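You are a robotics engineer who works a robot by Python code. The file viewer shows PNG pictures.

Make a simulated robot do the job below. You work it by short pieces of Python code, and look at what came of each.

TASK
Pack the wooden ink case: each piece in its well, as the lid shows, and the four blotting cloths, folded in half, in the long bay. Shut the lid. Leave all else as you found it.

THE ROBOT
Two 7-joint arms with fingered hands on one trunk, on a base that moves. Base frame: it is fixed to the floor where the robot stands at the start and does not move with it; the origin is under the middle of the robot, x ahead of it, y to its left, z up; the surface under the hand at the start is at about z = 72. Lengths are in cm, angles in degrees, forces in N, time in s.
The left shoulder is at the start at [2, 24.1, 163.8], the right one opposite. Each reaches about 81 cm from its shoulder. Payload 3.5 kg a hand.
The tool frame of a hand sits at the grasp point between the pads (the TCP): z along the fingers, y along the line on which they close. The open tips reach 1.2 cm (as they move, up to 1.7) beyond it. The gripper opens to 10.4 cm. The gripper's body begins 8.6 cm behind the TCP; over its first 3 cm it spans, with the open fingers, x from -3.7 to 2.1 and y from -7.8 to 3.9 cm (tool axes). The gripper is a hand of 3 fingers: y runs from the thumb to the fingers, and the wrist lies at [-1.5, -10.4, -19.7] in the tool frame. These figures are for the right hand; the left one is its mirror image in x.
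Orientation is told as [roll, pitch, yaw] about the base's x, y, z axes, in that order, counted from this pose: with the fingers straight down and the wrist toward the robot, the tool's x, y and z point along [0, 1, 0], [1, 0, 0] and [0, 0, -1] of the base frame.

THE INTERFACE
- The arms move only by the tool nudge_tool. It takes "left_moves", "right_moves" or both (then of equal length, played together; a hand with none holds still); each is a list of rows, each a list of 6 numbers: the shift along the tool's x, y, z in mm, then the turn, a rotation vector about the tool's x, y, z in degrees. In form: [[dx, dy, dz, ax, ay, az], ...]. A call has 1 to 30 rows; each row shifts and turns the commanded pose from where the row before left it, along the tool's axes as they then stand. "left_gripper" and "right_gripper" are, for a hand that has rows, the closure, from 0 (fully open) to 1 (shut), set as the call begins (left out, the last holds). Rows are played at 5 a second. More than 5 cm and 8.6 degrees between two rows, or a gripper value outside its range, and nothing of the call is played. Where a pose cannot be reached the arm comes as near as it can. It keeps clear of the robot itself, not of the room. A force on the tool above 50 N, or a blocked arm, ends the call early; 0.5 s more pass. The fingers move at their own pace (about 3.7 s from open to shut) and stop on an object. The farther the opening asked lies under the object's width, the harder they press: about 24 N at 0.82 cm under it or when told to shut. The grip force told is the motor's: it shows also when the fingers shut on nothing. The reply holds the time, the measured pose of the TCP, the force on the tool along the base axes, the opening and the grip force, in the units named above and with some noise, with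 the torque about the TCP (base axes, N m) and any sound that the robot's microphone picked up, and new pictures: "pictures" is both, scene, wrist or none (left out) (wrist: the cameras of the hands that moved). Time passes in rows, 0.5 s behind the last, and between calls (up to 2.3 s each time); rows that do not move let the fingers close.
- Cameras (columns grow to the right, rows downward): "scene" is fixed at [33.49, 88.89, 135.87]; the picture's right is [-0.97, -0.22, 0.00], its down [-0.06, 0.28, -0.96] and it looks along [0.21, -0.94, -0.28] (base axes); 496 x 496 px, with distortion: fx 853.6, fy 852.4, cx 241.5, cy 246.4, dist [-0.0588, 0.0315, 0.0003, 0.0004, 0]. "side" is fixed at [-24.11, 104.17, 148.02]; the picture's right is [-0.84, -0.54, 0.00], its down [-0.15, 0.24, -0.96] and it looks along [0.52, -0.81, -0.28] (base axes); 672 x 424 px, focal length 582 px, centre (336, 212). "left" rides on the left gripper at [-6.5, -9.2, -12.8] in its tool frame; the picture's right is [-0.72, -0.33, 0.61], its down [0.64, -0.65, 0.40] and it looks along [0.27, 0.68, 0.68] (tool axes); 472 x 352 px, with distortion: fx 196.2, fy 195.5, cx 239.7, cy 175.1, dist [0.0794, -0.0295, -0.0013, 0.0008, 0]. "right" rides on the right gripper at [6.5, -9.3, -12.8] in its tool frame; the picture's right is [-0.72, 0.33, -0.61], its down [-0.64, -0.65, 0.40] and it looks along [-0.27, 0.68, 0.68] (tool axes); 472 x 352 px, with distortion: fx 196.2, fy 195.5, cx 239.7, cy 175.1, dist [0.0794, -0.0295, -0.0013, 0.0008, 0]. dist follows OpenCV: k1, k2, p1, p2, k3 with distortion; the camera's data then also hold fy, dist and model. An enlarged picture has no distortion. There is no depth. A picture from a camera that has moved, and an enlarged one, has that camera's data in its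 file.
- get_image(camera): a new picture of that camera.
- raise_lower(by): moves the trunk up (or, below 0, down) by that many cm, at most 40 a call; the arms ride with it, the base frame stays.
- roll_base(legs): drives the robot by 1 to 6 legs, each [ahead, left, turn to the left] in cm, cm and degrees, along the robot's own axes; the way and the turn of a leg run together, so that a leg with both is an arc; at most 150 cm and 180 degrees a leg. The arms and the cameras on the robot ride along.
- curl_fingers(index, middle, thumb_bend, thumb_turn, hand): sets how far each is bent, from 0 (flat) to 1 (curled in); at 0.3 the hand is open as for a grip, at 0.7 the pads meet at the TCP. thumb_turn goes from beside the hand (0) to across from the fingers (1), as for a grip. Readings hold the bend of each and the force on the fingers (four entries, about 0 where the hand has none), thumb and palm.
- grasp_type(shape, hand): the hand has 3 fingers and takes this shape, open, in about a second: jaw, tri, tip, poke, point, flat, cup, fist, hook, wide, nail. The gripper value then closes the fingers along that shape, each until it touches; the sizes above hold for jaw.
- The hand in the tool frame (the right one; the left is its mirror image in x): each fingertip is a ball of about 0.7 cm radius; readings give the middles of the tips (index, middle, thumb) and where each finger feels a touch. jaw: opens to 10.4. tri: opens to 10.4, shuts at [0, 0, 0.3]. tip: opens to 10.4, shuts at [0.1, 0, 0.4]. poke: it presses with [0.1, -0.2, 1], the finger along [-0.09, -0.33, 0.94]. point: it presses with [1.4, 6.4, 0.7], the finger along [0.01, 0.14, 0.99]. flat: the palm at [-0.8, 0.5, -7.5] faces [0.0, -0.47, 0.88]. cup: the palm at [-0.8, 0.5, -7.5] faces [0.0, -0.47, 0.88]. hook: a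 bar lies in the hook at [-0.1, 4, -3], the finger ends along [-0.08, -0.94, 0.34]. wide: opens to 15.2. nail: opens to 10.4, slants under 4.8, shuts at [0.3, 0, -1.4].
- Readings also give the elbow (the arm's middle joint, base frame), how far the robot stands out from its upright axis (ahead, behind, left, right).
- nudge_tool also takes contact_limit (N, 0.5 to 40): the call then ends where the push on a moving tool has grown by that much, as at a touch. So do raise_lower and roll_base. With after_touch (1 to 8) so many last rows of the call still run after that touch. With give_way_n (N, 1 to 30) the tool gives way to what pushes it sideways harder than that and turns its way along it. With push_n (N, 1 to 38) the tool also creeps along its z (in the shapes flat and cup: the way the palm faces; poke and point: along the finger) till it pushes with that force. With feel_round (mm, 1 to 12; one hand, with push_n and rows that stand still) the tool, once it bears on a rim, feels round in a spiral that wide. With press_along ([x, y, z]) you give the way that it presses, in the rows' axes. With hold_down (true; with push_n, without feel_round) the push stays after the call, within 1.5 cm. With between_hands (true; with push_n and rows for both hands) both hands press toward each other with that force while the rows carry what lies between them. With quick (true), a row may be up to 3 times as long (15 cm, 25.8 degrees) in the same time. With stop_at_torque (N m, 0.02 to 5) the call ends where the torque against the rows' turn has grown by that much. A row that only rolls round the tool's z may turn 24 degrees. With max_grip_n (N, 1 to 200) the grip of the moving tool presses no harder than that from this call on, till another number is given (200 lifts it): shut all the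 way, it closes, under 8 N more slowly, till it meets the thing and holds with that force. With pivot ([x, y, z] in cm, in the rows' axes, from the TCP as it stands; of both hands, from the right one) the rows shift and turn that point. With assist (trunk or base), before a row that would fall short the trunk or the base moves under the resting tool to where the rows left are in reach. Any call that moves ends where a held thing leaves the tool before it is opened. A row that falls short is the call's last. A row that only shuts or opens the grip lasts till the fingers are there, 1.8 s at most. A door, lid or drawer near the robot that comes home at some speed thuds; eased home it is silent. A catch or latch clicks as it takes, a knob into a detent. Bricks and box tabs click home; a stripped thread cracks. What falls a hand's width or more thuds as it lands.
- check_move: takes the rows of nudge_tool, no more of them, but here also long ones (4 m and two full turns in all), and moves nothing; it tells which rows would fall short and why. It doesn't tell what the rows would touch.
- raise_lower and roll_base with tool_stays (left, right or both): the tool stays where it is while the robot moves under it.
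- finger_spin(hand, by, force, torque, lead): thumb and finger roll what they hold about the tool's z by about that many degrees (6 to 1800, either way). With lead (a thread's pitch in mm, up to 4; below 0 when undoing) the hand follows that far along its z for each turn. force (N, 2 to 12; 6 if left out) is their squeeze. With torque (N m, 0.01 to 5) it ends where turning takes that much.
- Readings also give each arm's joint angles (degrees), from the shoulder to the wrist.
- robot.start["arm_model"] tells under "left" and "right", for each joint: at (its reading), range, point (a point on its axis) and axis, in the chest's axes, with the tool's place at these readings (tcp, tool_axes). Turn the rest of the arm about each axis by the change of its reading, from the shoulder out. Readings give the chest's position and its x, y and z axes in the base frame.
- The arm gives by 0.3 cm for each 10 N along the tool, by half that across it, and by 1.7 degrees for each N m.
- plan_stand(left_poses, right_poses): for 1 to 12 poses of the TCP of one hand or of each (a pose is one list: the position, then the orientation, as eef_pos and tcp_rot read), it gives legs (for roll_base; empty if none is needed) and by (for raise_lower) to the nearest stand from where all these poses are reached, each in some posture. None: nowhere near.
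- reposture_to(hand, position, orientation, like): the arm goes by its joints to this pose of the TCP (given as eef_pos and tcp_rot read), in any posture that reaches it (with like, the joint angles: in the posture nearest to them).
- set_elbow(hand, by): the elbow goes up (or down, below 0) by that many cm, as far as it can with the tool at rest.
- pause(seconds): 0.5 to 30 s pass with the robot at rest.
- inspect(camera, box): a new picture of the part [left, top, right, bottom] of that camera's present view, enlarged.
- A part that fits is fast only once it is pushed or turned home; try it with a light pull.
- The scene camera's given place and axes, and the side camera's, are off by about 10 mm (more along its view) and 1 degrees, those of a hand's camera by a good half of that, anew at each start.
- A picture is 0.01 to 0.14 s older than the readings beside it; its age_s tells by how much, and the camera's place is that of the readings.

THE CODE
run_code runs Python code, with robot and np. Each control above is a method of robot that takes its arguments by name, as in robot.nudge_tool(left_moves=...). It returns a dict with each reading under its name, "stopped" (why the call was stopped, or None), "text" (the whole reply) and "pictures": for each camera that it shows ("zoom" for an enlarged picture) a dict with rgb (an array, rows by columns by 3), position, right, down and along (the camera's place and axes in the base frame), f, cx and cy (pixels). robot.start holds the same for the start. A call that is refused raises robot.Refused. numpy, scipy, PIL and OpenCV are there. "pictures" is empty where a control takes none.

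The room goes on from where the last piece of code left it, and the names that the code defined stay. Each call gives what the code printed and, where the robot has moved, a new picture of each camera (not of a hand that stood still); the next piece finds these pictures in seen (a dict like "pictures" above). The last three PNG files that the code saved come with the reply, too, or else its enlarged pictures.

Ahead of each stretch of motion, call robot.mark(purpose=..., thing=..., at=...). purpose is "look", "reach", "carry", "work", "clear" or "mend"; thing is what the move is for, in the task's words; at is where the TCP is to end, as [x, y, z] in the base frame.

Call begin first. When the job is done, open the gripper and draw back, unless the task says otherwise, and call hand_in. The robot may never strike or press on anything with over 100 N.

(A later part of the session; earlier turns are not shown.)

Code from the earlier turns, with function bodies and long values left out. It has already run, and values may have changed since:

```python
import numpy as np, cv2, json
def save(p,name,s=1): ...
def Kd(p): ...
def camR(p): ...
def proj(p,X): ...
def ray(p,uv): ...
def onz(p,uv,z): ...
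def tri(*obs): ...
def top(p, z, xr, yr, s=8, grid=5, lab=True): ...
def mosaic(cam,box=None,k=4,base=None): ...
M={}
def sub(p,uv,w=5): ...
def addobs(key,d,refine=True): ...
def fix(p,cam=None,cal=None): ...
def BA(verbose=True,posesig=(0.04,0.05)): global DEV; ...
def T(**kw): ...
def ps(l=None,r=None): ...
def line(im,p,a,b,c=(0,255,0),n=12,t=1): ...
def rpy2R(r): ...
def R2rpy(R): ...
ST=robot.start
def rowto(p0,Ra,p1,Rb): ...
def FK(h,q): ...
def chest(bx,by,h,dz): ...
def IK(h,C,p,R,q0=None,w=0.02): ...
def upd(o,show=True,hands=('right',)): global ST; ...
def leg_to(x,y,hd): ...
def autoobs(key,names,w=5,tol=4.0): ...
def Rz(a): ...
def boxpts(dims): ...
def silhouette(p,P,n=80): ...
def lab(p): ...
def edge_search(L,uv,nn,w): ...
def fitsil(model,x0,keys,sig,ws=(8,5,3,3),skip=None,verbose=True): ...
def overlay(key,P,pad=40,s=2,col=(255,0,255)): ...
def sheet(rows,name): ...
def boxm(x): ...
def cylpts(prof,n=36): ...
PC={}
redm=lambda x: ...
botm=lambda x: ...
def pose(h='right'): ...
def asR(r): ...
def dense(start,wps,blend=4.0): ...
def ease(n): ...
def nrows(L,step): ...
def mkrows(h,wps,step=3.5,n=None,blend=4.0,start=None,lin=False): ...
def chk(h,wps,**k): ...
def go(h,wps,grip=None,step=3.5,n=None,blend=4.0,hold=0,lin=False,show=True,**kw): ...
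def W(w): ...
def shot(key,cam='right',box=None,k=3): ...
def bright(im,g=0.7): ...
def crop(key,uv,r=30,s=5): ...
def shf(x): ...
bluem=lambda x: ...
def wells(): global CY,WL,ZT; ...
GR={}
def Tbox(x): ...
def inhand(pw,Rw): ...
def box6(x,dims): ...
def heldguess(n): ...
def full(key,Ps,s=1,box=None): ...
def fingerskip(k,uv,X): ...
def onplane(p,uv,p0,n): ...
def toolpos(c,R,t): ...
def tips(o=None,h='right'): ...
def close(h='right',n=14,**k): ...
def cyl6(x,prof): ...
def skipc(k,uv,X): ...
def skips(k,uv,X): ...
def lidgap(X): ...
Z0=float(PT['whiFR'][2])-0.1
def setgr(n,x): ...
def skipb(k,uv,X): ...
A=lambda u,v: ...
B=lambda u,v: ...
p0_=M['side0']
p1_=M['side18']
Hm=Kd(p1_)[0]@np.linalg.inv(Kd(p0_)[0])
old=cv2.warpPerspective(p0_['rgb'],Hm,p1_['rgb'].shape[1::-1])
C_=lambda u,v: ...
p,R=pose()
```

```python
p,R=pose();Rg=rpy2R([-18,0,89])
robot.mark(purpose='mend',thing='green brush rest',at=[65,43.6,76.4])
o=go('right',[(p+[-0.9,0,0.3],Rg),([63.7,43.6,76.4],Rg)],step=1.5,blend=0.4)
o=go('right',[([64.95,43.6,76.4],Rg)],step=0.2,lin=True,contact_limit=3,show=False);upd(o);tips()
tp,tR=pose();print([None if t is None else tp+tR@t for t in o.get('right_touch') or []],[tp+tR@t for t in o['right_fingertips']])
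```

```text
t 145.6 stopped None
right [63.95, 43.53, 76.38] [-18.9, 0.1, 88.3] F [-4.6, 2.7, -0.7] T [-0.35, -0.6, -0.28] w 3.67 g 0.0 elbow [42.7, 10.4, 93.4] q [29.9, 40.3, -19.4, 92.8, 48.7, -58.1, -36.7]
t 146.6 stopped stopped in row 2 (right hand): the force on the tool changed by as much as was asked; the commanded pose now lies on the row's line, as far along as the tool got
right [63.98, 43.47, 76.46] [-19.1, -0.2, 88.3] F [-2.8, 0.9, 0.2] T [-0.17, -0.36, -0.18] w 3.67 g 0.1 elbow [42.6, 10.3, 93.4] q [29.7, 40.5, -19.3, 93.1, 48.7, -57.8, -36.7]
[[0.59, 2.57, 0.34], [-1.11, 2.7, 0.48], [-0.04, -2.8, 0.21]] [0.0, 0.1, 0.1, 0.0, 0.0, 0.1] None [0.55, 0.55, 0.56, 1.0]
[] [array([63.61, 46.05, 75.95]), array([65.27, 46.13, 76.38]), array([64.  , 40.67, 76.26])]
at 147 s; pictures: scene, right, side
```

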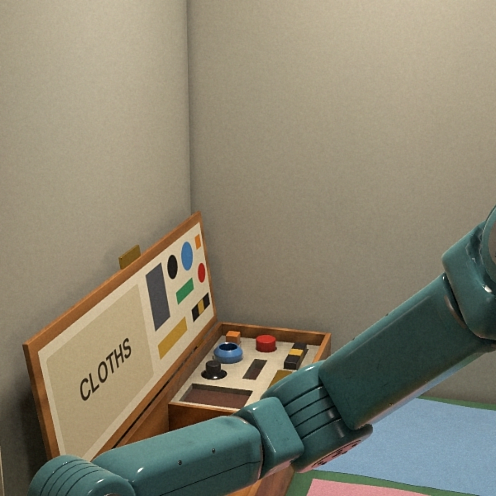

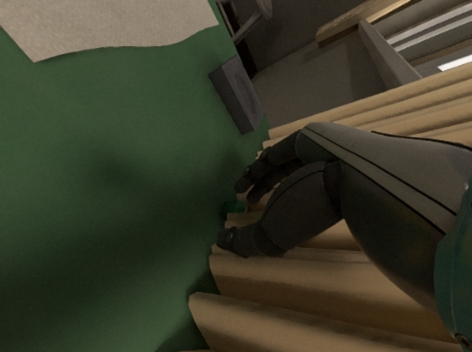

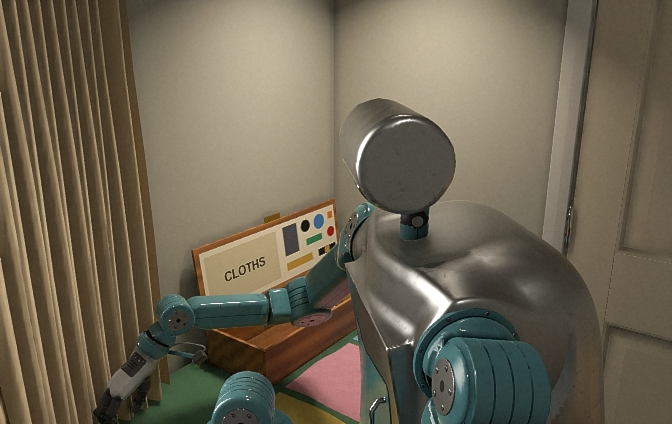

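```python
Rg=rpy2R([-30,0,89])
o=go('right',[([63.3,43.55,76.3],Rg)],step=1.6)
o=go('right',[([64.85,43.55,76.3],Rg)],step=0.22,lin=True,contact_limit=3,show=False);upd(o);tips()
tp,tR=pose();print([None if t is None else tp+tR@t for t in o.get('right_touch') or []],[tp+tR@t for t in o['right_fingertips']])
```

```text
t 148.0 stopped None
right [63.28, 43.5, 76.33] [-29.2, 0.1, 89.3] F [0.1, 1.2, 0.1] T [-0.2, -0.01, -0.06] w 3.67 g 0.1 elbow [41.0, 9.0, 92.3] q [24.0, 40.2, -19.8, 100.3, 35.7, -53.1, -33.3]
t 150.2 stopped None
right [64.83, 43.63, 76.27] [-30.0, -0.2, 89.3] F [-1.6, 0.7, 0.2] T [-0.25, -0.04, -0.05] w 3.67 g 0.1 elbow [41.5, 9.5, 92.6] q [25.9, 40.2, -20.2, 97.0, 37.0, -51.3, -35.5]
[[0.59, 2.57, 0.34], [-1.11, 2.63, 0.38], [-0.04, -2.8, 0.21]] [0.0, 1.3, 0.0, 0.0, 0.0, 0.0] [None, [-1.71, 4.2, -0.29], None] [0.55, 0.55, 0.56, 1.0]
[None, array([66.22, 47.81, 77.39]), None] [array([64.52, 46.21, 75.69]), array([66.01, 46.24, 76.51]), array([64.94, 40.83, 76.1 ])]
at 150 s; pictures: scene, right, side
```

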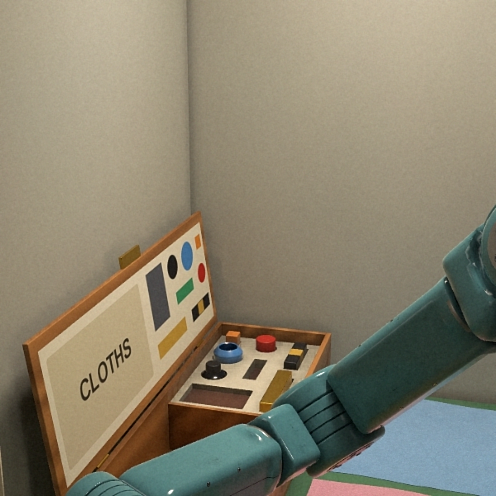

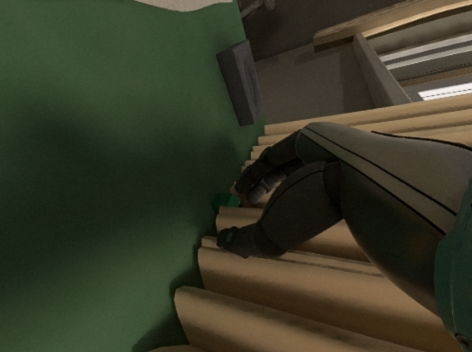

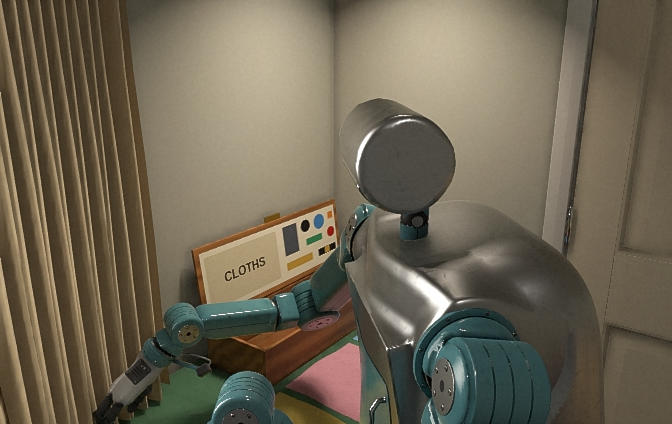

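```python
Rq=rpy2R([0,-27,-1]);p,R=pose()
wps=[(p+[-3.5,0,1],R),([56.5,44.9,79.5],Rq)]
t=chk('right',wps+[([60.8,44.9,74.8],Rq),([60.8,44.9,73],Rq),([52.8,44.9,73],Rq)])
if 'every row' in t:
    robot.mark(purpose='reach',thing='green brush rest',at=[60.8,44.9,74.8])
    o=go('right',wps,step=3.5,blend=2)
    o=robot.grasp_type(shape='point',hand='right');upd(o);tips()
```

```text
21 every row is in reach
right fingertips at the last pose, as now bent (base frame): [[55.4, 45.5, 73.8], [55.3, 43.8, 73.9], [50.5, 45.0, 71.5]]
t 153.9 stopped None
right [56.53, 44.91, 79.46] [-0.1, -26.8, -1.1] F [-0.3, 0.7, 0.5] T [-0.1, 0.02, -0.08] w 3.71 g 0.0 elbow [28.3, 18.7, 85.0] q [15.7, 8.0, -24.1, 109.5, -48.3, -83.2, 62.4]
t 155.5 stopped None
right [56.52, 44.92, 79.46] [-0.2, -26.7, -1.0] F [-0.4, 0.7, 0.8] T [-0.11, 0.06, -0.09] w 0.0 g 0.1 elbow [28.3, 18.7, 85.0] q [15.7, 8.0, -24.0, 109.5, -48.2, -83.1, 62.2]
[[1.4, 6.64, -0.18], [-0.97, -0.72, -5.46], [1.81, 3.31, -2.7]] [0.0, 0.0, 0.1, 0.1, 0.1, 0.0] None [0.26, 0.98, 0.99, 0.62]
at 156 s; pictures: scene, right, side
```

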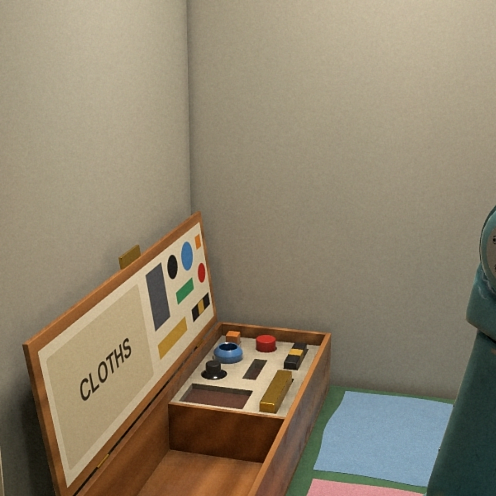

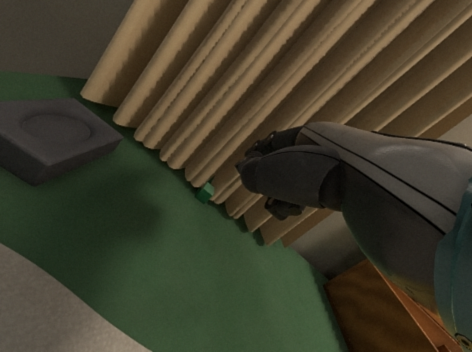

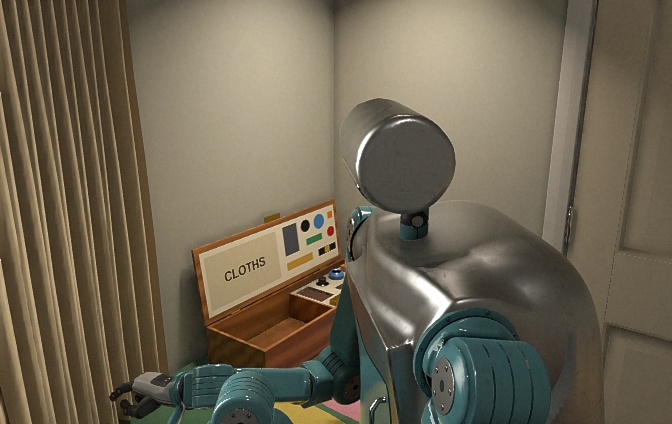

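```python
tipv=np.array(ST['right_fingertips'][0])
def tipnow(i=0,h='right'):
    tp,tR=pose(h);return tp+tR@np.array(ST[h+'_fingertips'][i])
o=go('right',[(toolpos([64.6,46.2,76.5],Rq,tipv),Rq)],step=2)
print(tipnow())
o=go('right',[(toolpos([67.1,46.2,76.1],Rq,tipv),Rq)],step=0.3,lin=True,contact_limit=3,show=False);upd(o);tips();print(tipnow())
tp,tR=pose();print([None if t is None else tp+tR@t for t in o.get('right_touch') or []])
shot('right19','right',[170,110,290,230],6);save(bright(M['right19']['rgb'],.55),'a.png')
```

```text
t 157.1 stopped None
right [58.77, 44.91, 73.34] [-0.2, -27.2, -1.1] F [-0.2, 1.1, 0.4] T [-0.14, 0.02, -0.14] w 9.59 g 0.1 elbow [30.2, 17.8, 85.5] q [17.3, 12.0, -26.9, 96.2, -47.3, -76.4, 75.0]
[64.27 46.18 76.09]
t 159.5 stopped None
right [61.28, 44.86, 72.95] [0.4, -27.1, -1.3] F [-1.8, 1.0, 0.2] T [-0.15, -0.05, -0.15] w 9.59 g 0.1 elbow [31.5, 18.1, 85.9] q [19.6, 12.9, -25.1, 92.4, -45.2, -73.1, 75.5]
[[1.34, 6.05, 0.14], [-0.99, -0.76, -5.76], [1.85, 3.08, -2.65]] [1.5, 0.0, 0.0, 0.0, 0.0, 0.1] [[1.3, 6.51, 0.33], None, None] [0.3, 1.0, 0.98, 0.87]
[66.75 46.08 75.59]
[array([67.25, 46.03, 75.63]), None, None]
at 159 s; pictures: scene, right, side, a.png
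```

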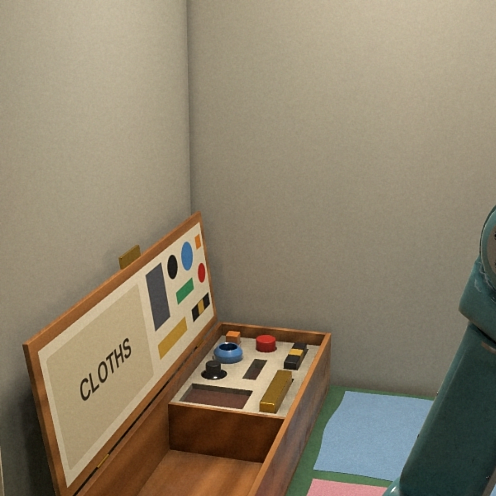

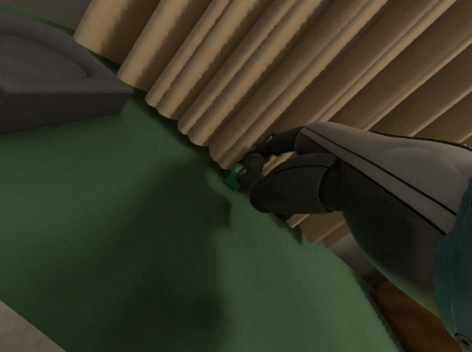

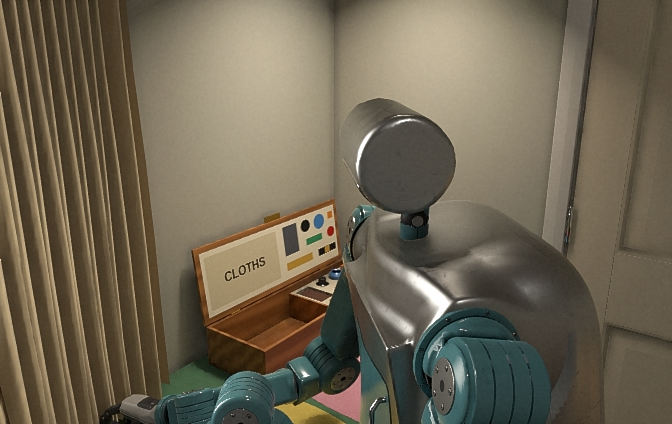

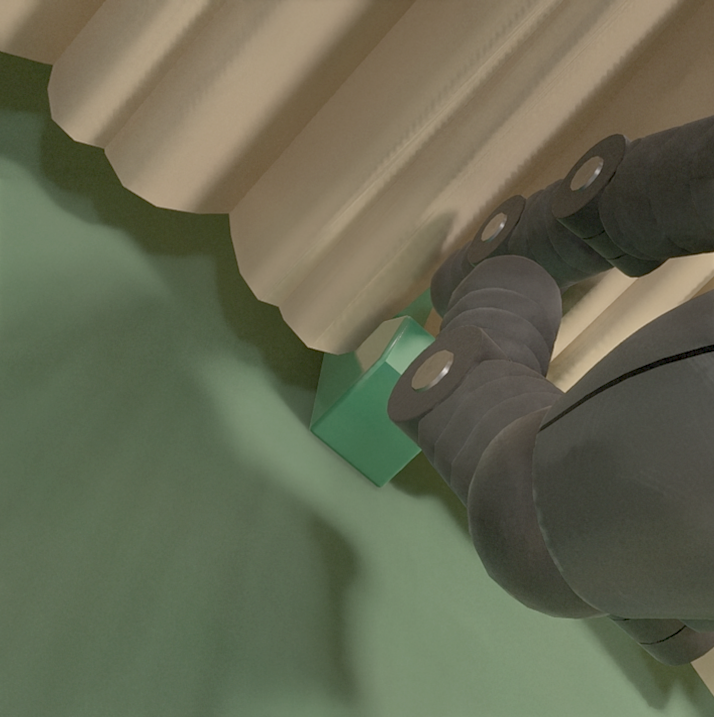

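```python
robot.mark(purpose='work',thing='green brush rest',at=[53.3,44.9,72.4])
p,R=pose()
o=go('right',[(p+[-0.05,0,-0.9],R)],step=0.1,lin=True,contact_limit=4,show=False);upd(o);tips();print(tipnow())
tp,tR=pose();print([None if t is None else tp+tR@t for t in o.get('right_touch') or []])
```

```text
t 161.9 stopped stopped in row 10 (right hand): the force on the tool changed by as much as was asked; the commanded pose now lies on the row's line, as far along as the tool got
right [61.18, 44.79, 72.39] [0.4, -27.4, -1.5] F [0.5, 0.9, 2.0] T [-0.14, 0.01, -0.06] w 9.59 g 0.1 elbow [31.3, 18.1, 85.8] q [19.3, 12.7, -25.2, 91.3, -46.2, -72.5, 76.7]
[[1.39, 6.21, 0.06], [-0.99, -0.76, -5.76], [1.85, 3.08, -2.65]] [1.2, 0.0, 0.0, 0.0, 0.0, 0.0] [[1.32, 6.17, 0.36], None, None] [0.29, 1.0, 0.98, 0.87]
[66.75 46.03 75.2 ]
[array([66.85, 45.96, 74.92]), None, None]
at 162 s; pictures: scene, right, side
```

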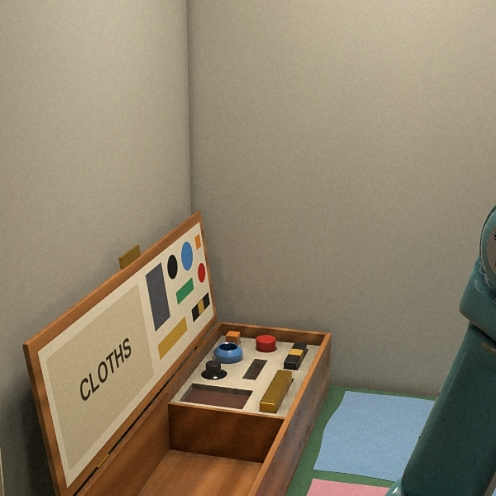

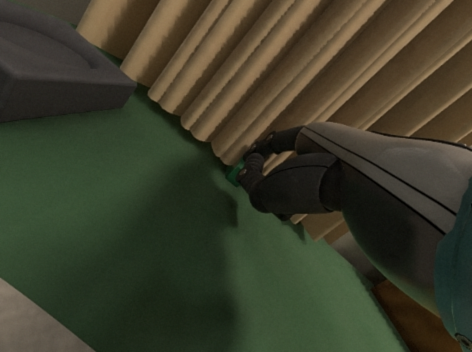

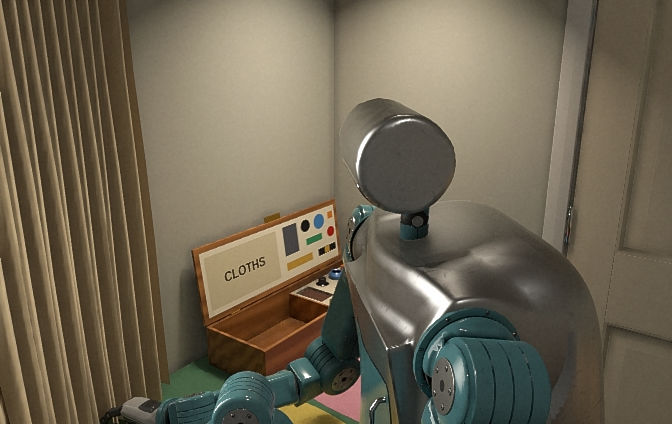

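```python
p,R=pose()
rows=[rowto(p,R,p+[0,0,-0.15],R),[0]*6]+[rowto(p,R,p+[-0.3,0,-0.01],R)]*4
o=robot.nudge_tool(right_moves=rows,contact_limit=12);upd(o);tips();print(tipnow())
shot('right19','right',[170,110,290,230],6)
gbox=lambda c,yaw=-1:boxpts([7,1.75,2.0])@Rz(yaw).T+[c[0],c[1],Z0+1.0]
save(full('right19',[gbox([69.33,45.66])]),'a.png')
```

```text
t 163.7 stopped None
right [60.0, 44.84, 72.13] [0.3, -26.9, -0.9] F [0.0, 1.0, 0.8] T [-0.14, 0.06, -0.12] w 9.59 g 0.0 elbow [30.6, 17.8, 85.6] q [17.9, 12.3, -25.7, 92.8, -46.6, -73.0, 76.4]
[[1.39, 6.21, 0.06], [-0.99, -0.76, -5.76], [1.85, 3.08, -2.65]] [0.0, 0.0, 0.1, 0.0, 0.0, 0.1] None [0.29, 1.0, 0.98, 0.87]
[65.58 46.14 74.89]
at 164 s; pictures: scene, right, side, a.png
```

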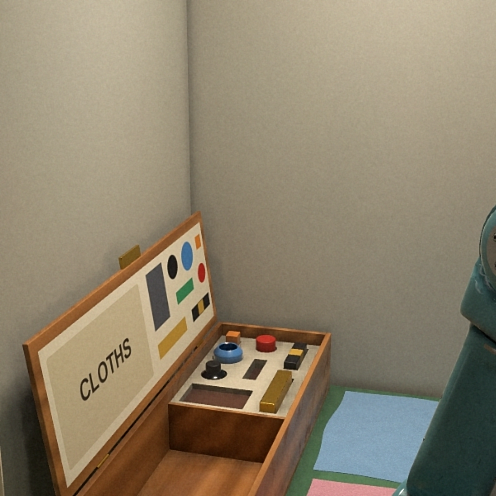

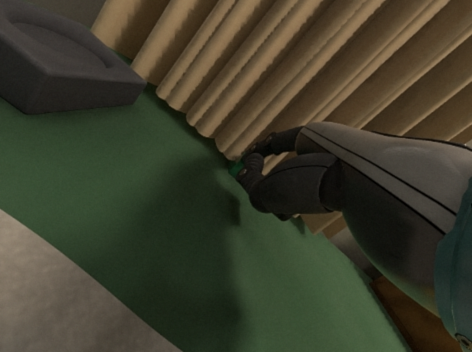

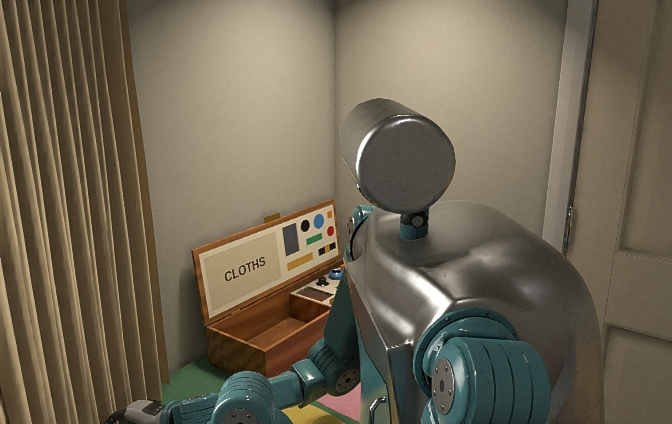

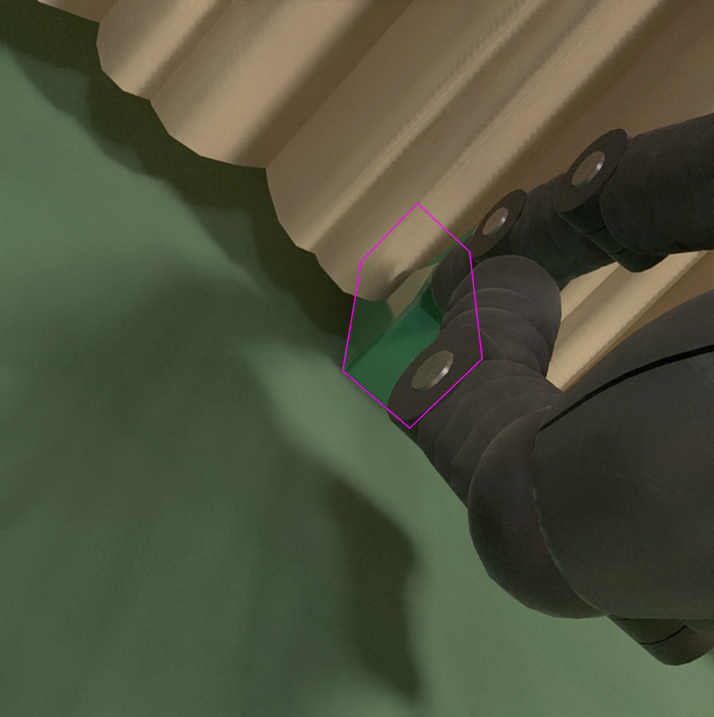

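```python
robot.mark(purpose='mend',thing='green brush rest',at=[61.2,44.9,72.2])
tipv=np.array(ST['right_fingertips'][0]);p,R=pose()
def touches(h='right'):
    tp,tR=pose(h);print('touch',[None if t is None else (tp+tR@t).round(2) for t in ST.get(h+'_touch') or []],'tip',tipnow(0,h),ST[h+'_finger forces'],'mean',ST.get(h+'_mean force'))
o=go('right',[(toolpos([65.7,46.12,75.8],R,tipv),R),(toolpos([66.8,46.12,75.7],R,tipv),R)],step=0.5,lin=True,blend=0.3,contact_limit=3,show=False);upd(o);touches()
p,R=pose();dn=(R.T@[0,0,-1]).tolist()
o=robot.nudge_tool(right_moves=[[0]*6]*8,push_n=6,press_along=dn);upd(o);touches()
shot('right19','right',[170,110,290,230],6);save(full('right19',[gbox([69.33,45.66])]),'a.png')
```

```text
t 165.0 stopped None
right [61.22, 44.81, 72.98] [0.3, -26.9, -0.9] F [-1.2, 0.8, 0.6] T [-0.15, 0.0, -0.14] w 9.59 g 0.1 elbow [31.3, 18.0, 85.8] q [19.2, 12.8, -24.6, 92.8, -45.0, -72.8, 74.7]
touch [array([67.28, 46.18, 75.66]), None, None] tip [66.8  46.11 75.74] [1.3, 0.1, 0.0, 0.0, 0.0, 0.0] mean None
t 166.9 stopped None
right [61.18, 44.82, 72.3] [0.4, -27.4, -1.0] F [-1.8, 0.4, 4.2] T [-0.08, -0.2, -0.14] w 0.0 g 0.0 elbow [31.1, 18.1, 85.8] q [19.0, 12.6, -24.9, 91.3, -46.2, -71.6, 76.4]
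touch [array([67.21, 46.08, 74.96]), None, None] tip [66.84 46.03 75.25] [5.9, 0.1, 0.0, 0.0, 0.0, 0.0] mean [-1.62, 0.63, 2.58]
at 167 s; pictures: scene, right, side, a.png
```

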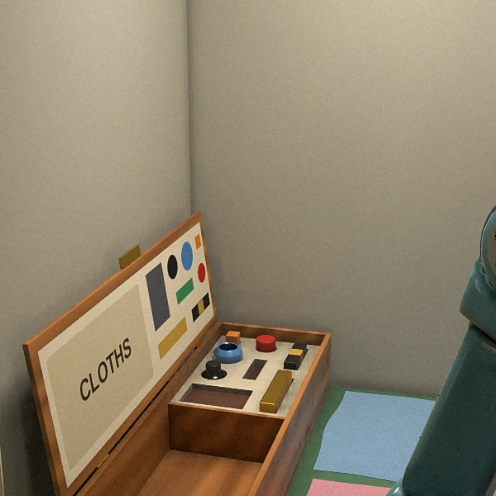

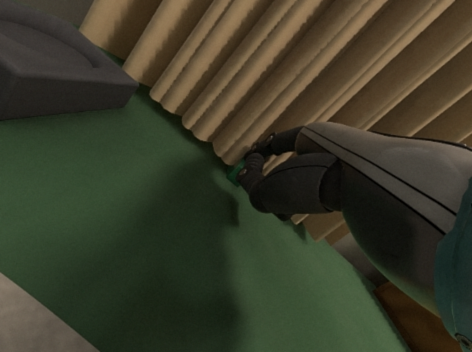

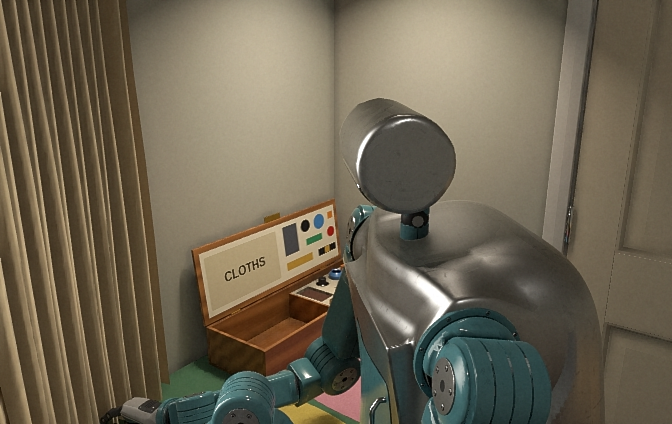

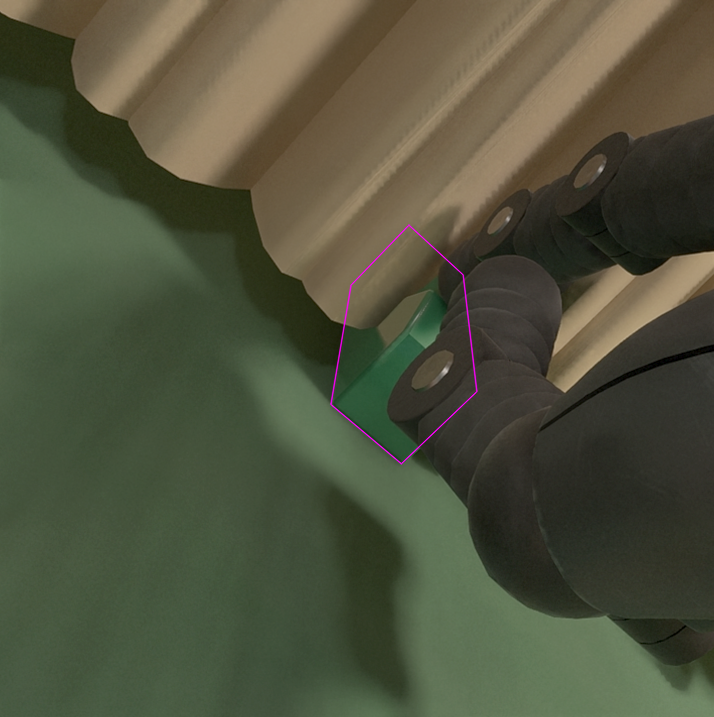

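```python
p,R=pose()
o=robot.nudge_tool(right_moves=[[0]*6]*2+[rowto(p,R,p+[-0.12,0,0],R)]*5,push_n=6,press_along=dn);upd(o);touches()
shot('right19','right',[170,110,290,230],6);save(full('right19',[gbox([69.33,45.66])]),'a.png')
```

```text
t 168.8 stopped None
right [60.7, 44.88, 72.09] [0.7, -27.7, -1.2] F [-0.5, 0.9, 5.3] T [-0.06, -0.24, -0.11] w 0.0 g 0.1 elbow [30.8, 18.1, 85.6] q [18.5, 12.2, -25.2, 91.3, -47.3, -71.7, 77.3]
touch [array([66.55, 46.11, 74.53]), None, None] tip [66.31 46.11 74.93] [4.0, 0.0, 0.0, 0.1, 0.0, 0.0] mean None
at 169 s; pictures: scene, right, side, a.png
```

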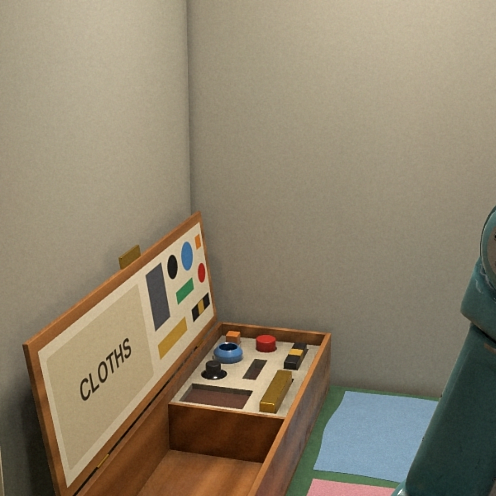

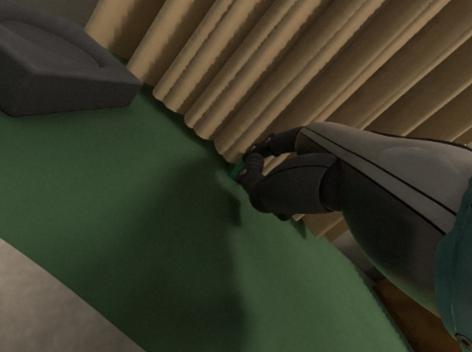

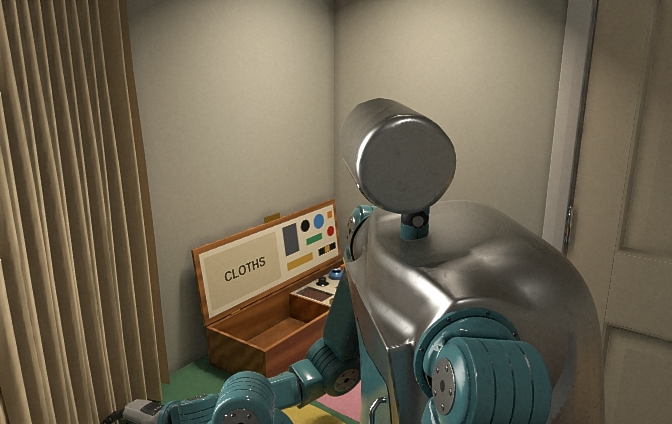

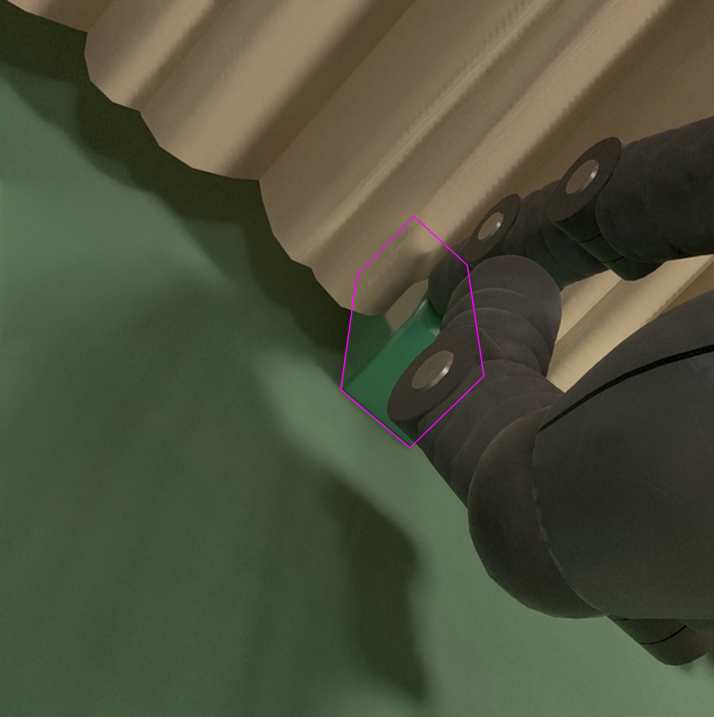

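```python
p,R=pose();st=PC['stone']
robot.mark(purpose='reach',thing='inkstone, to sweep the green brush rest out',at=[55.9,60.3,73.7])
Rg=rpy2R([-22,0,st[2]+90]);ax=Rz(st[2])[:,0]
pg=toolpos(np.array([st[0],st[1],Z0+1.3])-ax*(4.45-1.35),Rg,[0,0,0.33]);print(pg)
wps=[(p+[-2,0,3],R),([55,52,82],[-10,-10,45]),(pg+[0,0,6],Rg)]
t=chk('right',wps+[(pg,Rg)])
if 'every row' in t:
    o=go('right',wps,step=3.5,blend=3)
    o=robot.grasp_type(shape='jaw',hand='right');upd(o)
    o=go('right',[(pg,Rg)],grip=W(7.2),n=8,contact_limit=8)
    if not o['stopped']:
        o=robot.nudge_tool(right_moves=[[0]*6]*3,right_gripper=1.0,max_grip_n=200);upd(o);tips()
        GR['stone']=inhand(*Tbox(st));print(GR['stone'][0])
```

```text
[55.86 60.28 73.65]
18 every row is in reach
right fingertips at the last pose, as now bent (base frame): [[54.8, 66.5, 72.7], [54.6, 59.6, 79.1], [53.3, 63.4, 75.2]]
t 172.8 stopped None
right [55.83, 60.28, 79.35] [-21.2, 0.3, 88.0] F [0.0, 0.5, 0.7] T [-0.15, 0.01, -0.03] w 0.0 g 0.0 elbow [43.1, 23.4, 93.6] q [48.7, 21.8, -41.1, 87.4, 27.5, -64.6, -14.0]
t 173.7 stopped None
right [55.83, 60.25, 79.32] [-21.2, 0.3, 87.9] F [-0.1, 0.6, 0.6] T [-0.17, 0.0, -0.03] w 9.59 g 0.1 elbow [43.1, 23.4, 93.6] q [48.6, 21.9, -41.0, 87.4, 27.5, -64.6, -14.0]
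t 176.8 stopped None
right [55.93, 60.31, 73.68] [-22.1, 0.1, 87.9] F [-0.1, 1.0, 0.3] T [-0.19, -0.02, -0.03] w 7.24 g 0.0 elbow [41.5, 23.3, 92.2] q [45.1, 20.0, -42.6, 80.0, 23.9, -55.0, -15.0]
t 178.6 stopped None
right [55.87, 60.35, 73.68] [-22.1, 0.1, 88.0] F [-1.5, 1.6, 0.6] T [-0.16, -0.08, -0.01] w 4.69 g 23.4 elbow [41.5, 23.3, 92.2] q [45.1, 20.0, -42.6, 80.0, 24.0, -55.0, -15.1]
[[0.48, 3.1, 0.47], [-1.11, 3.08, 0.43], [-0.1, -3.41, 0.29]] [14.4, 8.6, 0.1, 0.0, 22.2, 0.0] [[0.53, 2.68, 0.44], [-1.07, 2.75, 0.36], [-0.01, -2.93, 0.29]] [0.52, 0.51, 0.52, 1.0]
[-2.81 -0.07  1.63]
at 179 s; pictures: scene, right, side
```

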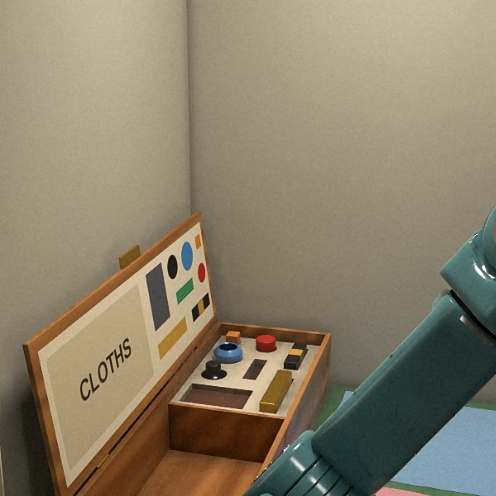

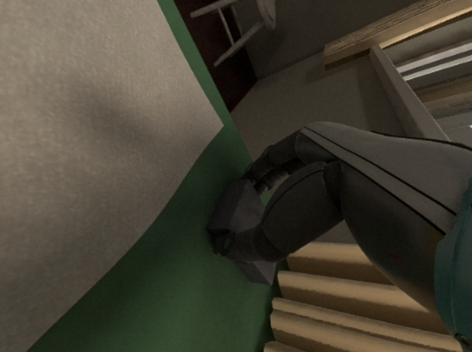

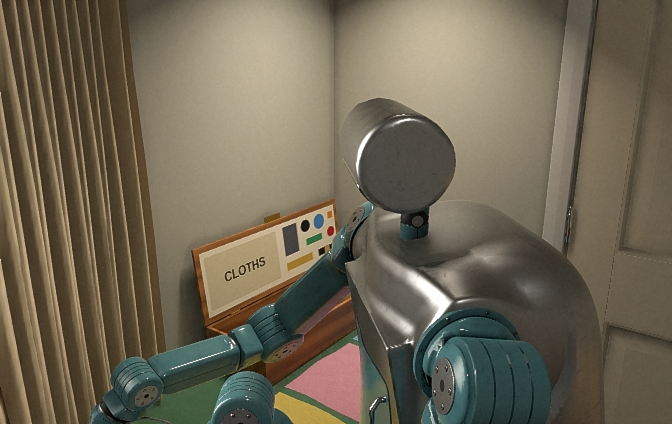

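```python
def stonepose(cx,cy,hd,dz=0.35):
    R=Rz(hd)@GR['stone'][1].T
    return toolpos([cx,cy,Z0+st[5]/2+dz],R,GR['stone'][0]),R
robot.mark(purpose='work',thing='green brush rest',at=stonepose(67.1,49.9,-3.5)[0].tolist())
o=go('right',[stonepose(59.1,59.5,-2,0.6),stonepose(60.3,50.3,-3.5,0.45)],step=2.2,blend=1)
o=go('right',[stonepose(67.05,49.9,-3.5)],step=0.5,lin=True,contact_limit=5,show=False);upd(o);tips()
print(heldguess('stone'))
shot('right20','right',[170,150,340,340],4);save(full('right20',[gbox([69.33,45.66]),box6(heldguess('stone'),st[3:6])]),'a.png')
```

```text
t 180.4 stopped None
right [57.11, 50.58, 74.12] [-21.9, -0.1, 86.9] F [-0.2, 1.8, -2.0] T [-0.27, 0.01, -0.07] w 4.62 g 23.8 elbow [42.3, 13.7, 92.4] q [34.3, 35.6, -37.4, 97.4, 29.1, -55.3, -13.9]
t 183.4 stopped stopped in row 12 (right hand): the force on the tool changed by as much as was asked; the commanded pose now lies on the row's line, as far along as the tool got
right [61.95, 50.26, 73.98] [-22.4, 0.3, 86.4] F [-2.6, 1.4, -2.1] T [-0.13, -0.06, -0.04] w 4.56 g 23.7 elbow [43.8, 14.8, 93.6] q [39.1, 36.0, -37.3, 87.8, 35.6, -51.4, -20.8]
[[0.6, 2.91, 0.37], [-1.11, 3.08, 0.43], [-0.1, -3.41, 0.29]] [15.8, 8.7, 0.0, 0.1, 24.2, 0.1] [[0.67, 2.59, 0.39], [-1.13, 2.6, 0.44], [0.01, -3.01, 0.3]] [0.52, 0.52, 0.53, 1.0]
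[65.15 49.99 73.54 -0.2  -0.3  -3.55]
at 183 s; pictures: scene, right, side, a.png
```

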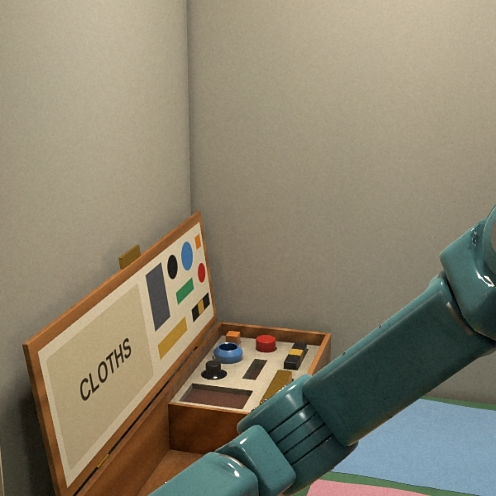

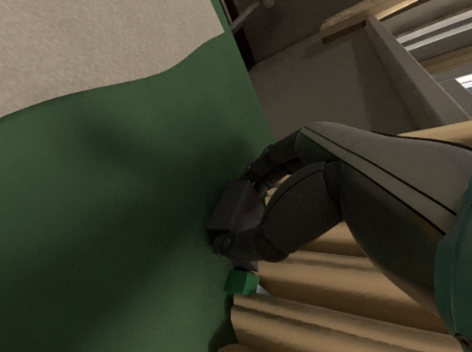

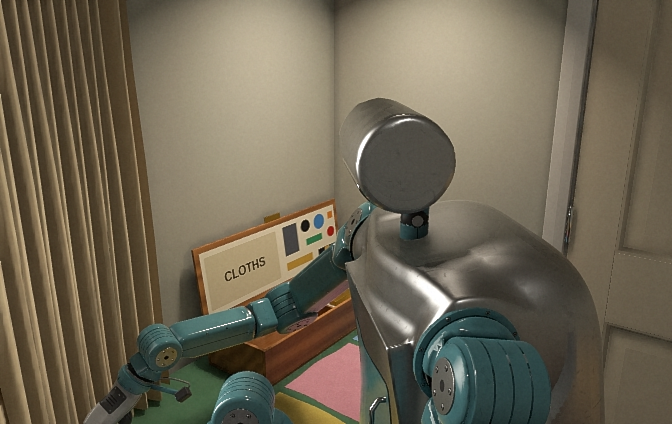

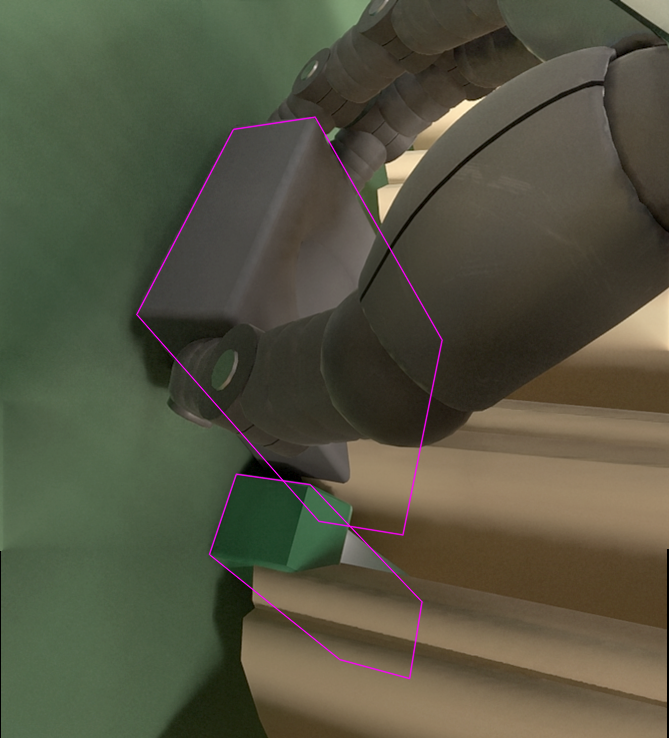

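```python
print(proj(fix(M['right20']),np.array([[66.4,47.2,74.7],[66.4,47.2,72.4]])))
p,R=pose()
o=robot.nudge_tool(right_moves=[rowto(p,R,p+[0.1,0,0],R)]*3+[[0]*6]*2,contact_limit=7);upd(o);tips();print(o.get('right_mean force'));print(heldguess('stone'))
```

```text
[[352.9  470.92]
 [267.26 460.02]]
t 184.6 stopped None
right [62.03, 50.25, 73.97] [-22.2, 0.4, 86.3] F [-6.9, 1.3, -3.0] T [-0.12, -0.05, -0.09] w 4.59 g 24.3 elbow [43.9, 14.8, 93.7] q [39.4, 36.0, -37.4, 87.4, 36.1, -51.4, -21.1]
[[0.6, 2.91, 0.37], [-1.02, 3.11, 0.39], [0.15, -3.4, 0.29]] [15.6, 9.0, 0.1, 0.0, 24.5, 0.1] [[0.61, 2.65, 0.41], [-1.05, 2.64, 0.4], [0.12, -3.02, 0.27]] [0.52, 0.52, 0.53, 1.0]
[-6.96, 1.16, -2.8]
[65.23 49.97 73.52 -0.3  -0.1  -3.66]
at 185 s; pictures: scene, side
```

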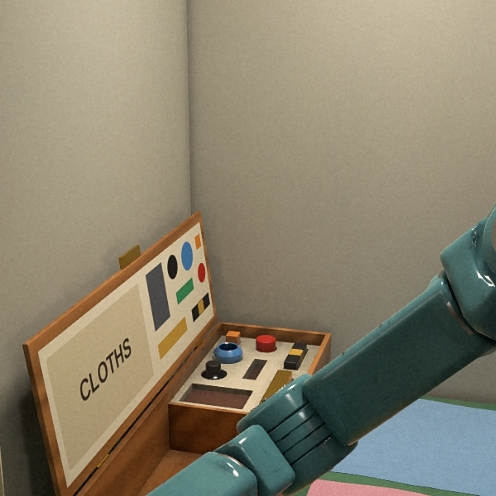

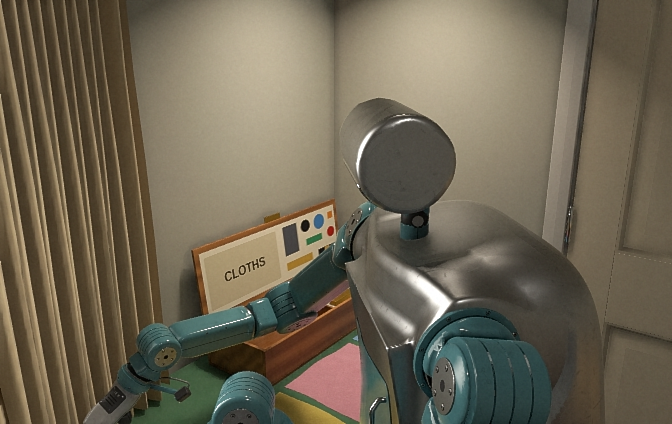

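```python
shot('right20','right',[205,225,310,320],6);save(bright(M['right20']['rgb'],.5),'a.png',1.6)
shot('side20','side',[40,300,200,424],5);save(bright(M['side20']['rgb'],.6),'b.png')
shot('left20','left',[340,0,472,90],6);save(bright(M['left20']['rgb'],.5),'c.png')
```

```text
at 185 s; pictures: a.png, b.png, c.png
```

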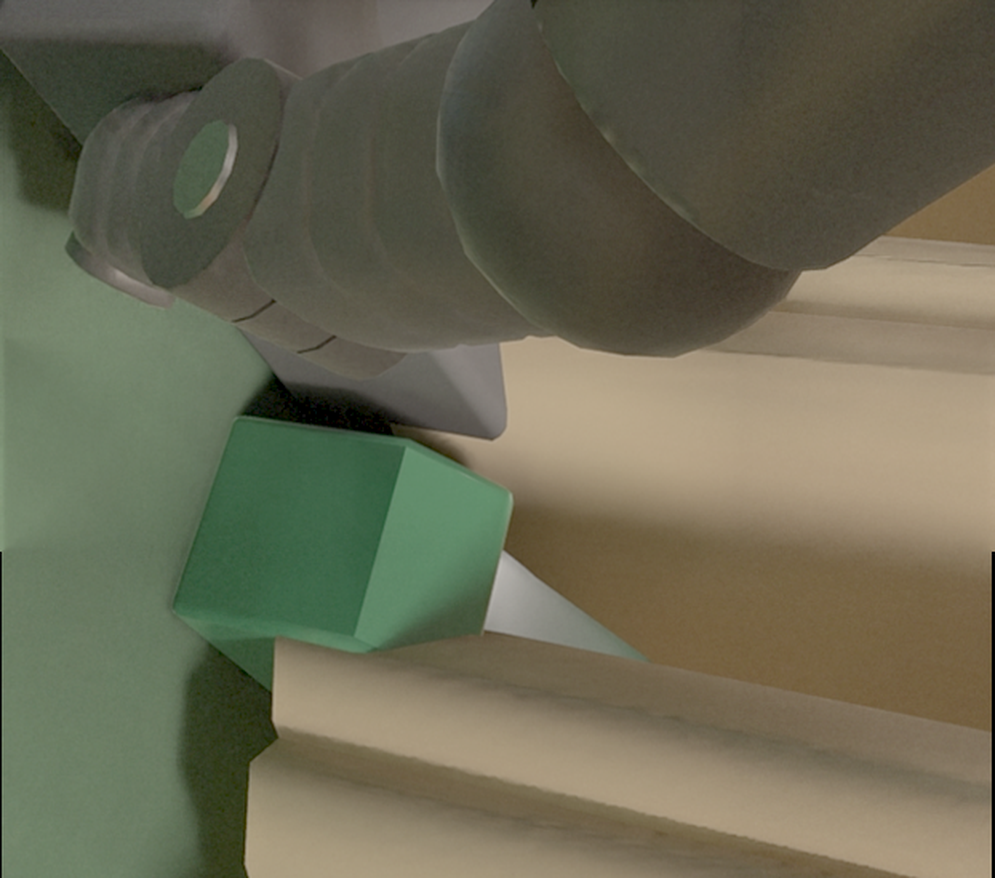

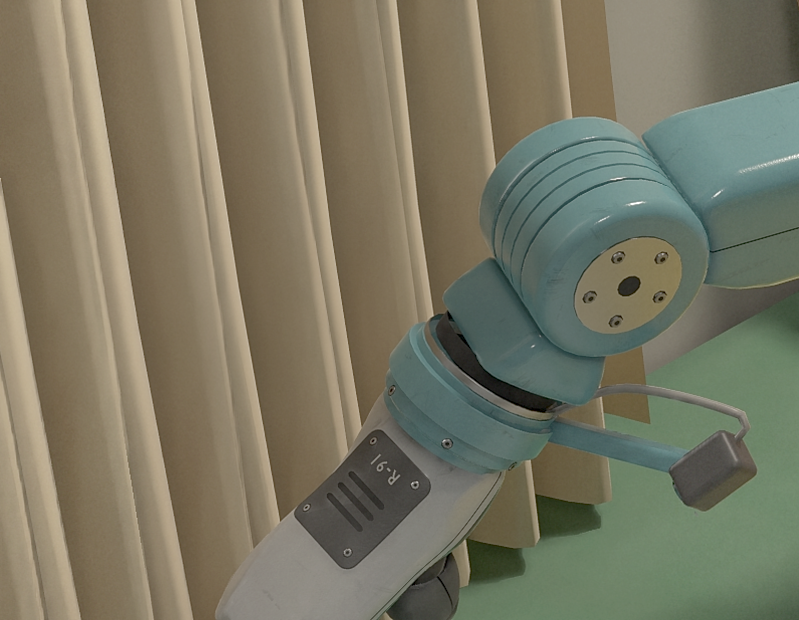

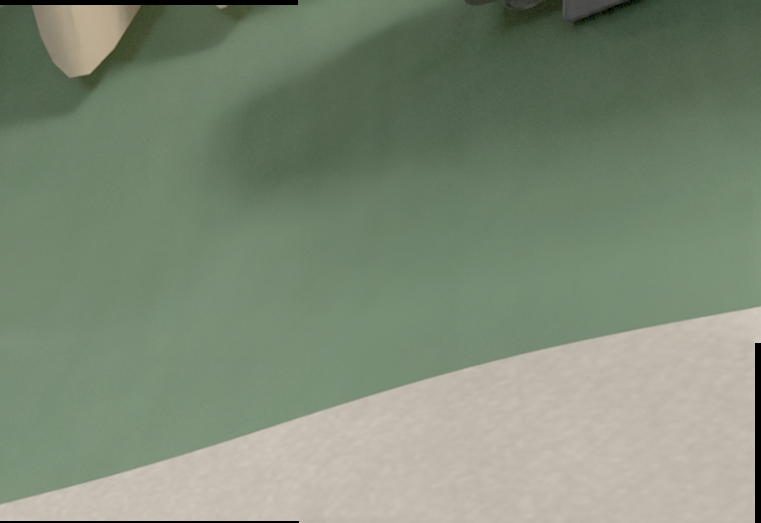

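```python
p,R=pose()
o=robot.nudge_tool(right_moves=[rowto(p,R,p+[-0.4,0,-0.15],R)]*2+[[0]*6]*1,contact_limit=14);upd(o);print(heldguess('stone'))
o=go('right',[stonepose(67.0,49.9,-3.5,0.03)],step=0.25,lin=True,contact_limit=6.5,show=False);upd(o);tips();print(heldguess('stone'))
```

```text
t 185.5 stopped None
right [61.55, 50.25, 73.71] [-22.4, 0.3, 86.2] F [0.0, 0.2, -2.0] T [-0.04, -0.07, -0.07] w 4.59 g 24.0 elbow [43.6, 14.7, 93.4] q [38.5, 35.9, -37.4, 88.4, 34.5, -51.4, -20.0]
[64.75 49.97 73.27 -0.2  -0.3  -3.75]
t 187.2 stopped stopped in row 6 (right hand): the force on the tool changed by as much as was asked; the commanded pose now lies on the row's line, as far along as the tool got
right [62.04, 50.33, 73.71] [-21.9, 0.3, 86.5] F [-2.8, 1.9, -0.5] T [-0.19, -0.05, -0.07] w 4.56 g 23.8 elbow [43.8, 14.9, 93.6] q [39.4, 35.9, -37.5, 86.7, 36.6, -50.9, -21.7]
[[0.55, 3.08, 0.33], [-1.02, 3.11, 0.39], [0.08, -3.34, 0.36]] [15.3, 9.6, 0.1, 0.0, 23.7, 0.0] [[0.56, 2.7, 0.4], [-0.99, 2.68, 0.45], [0.13, -2.91, 0.32]] [0.52, 0.52, 0.54, 1.0]
[65.24 50.07 73.24 -0.2   0.2  -3.46]
at 187 s; pictures: scene, side
```

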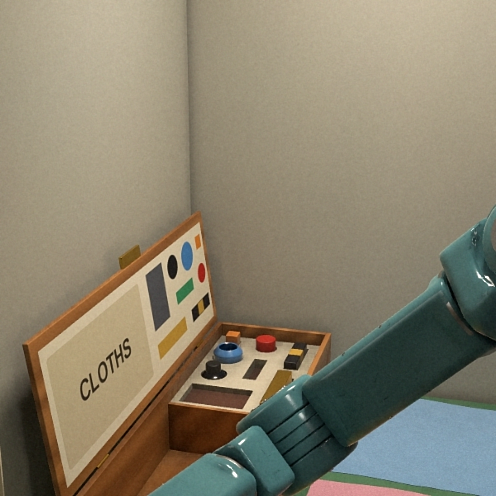

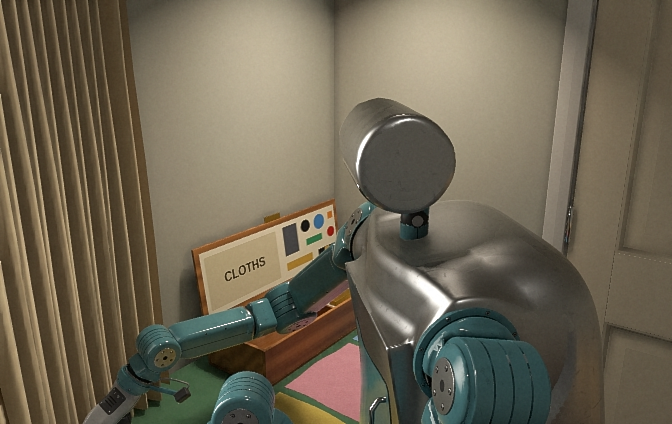

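```python
o=go('right',[stonepose(65.08,49.6,-3.5,0.15),stonepose(64.65,47.3,-3.5,0.15)],step=0.3,lin=True,blend=0.2,contact_limit=8,show=False);upd(o);tips();print(heldguess('stone'))
shot('right20','right',[205,225,310,330],6);save(bright(full('right20',[gbox([69.33,45.66]),box6(heldguess('stone'),st[3:6])]),.75),'a.png',1.4)
```

```text
t 189.7 stopped None
right [61.52, 47.72, 73.89] [-22.3, -0.2, 87.0] F [-0.3, 5.1, -1.7] T [-0.12, -0.04, 0.28] w 4.56 g 23.9 elbow [43.6, 11.9, 93.9] q [35.1, 40.5, -35.9, 92.4, 37.5, -49.7, -20.8]
[[0.69, 3.11, 0.39], [-1.06, 3.35, 0.37], [-0.25, -3.27, 0.24]] [16.5, 10.3, 0.0, 0.0, 22.5, 0.0] [[0.59, 2.64, 0.37], [-1.08, 2.84, 0.43], [-0.09, -2.93, 0.3]] [0.52, 0.5, 0.56, 1.0]
[64.73 47.49 73.44  0.3  -0.2  -2.96]
at 190 s; pictures: scene, right, side, a.png
```

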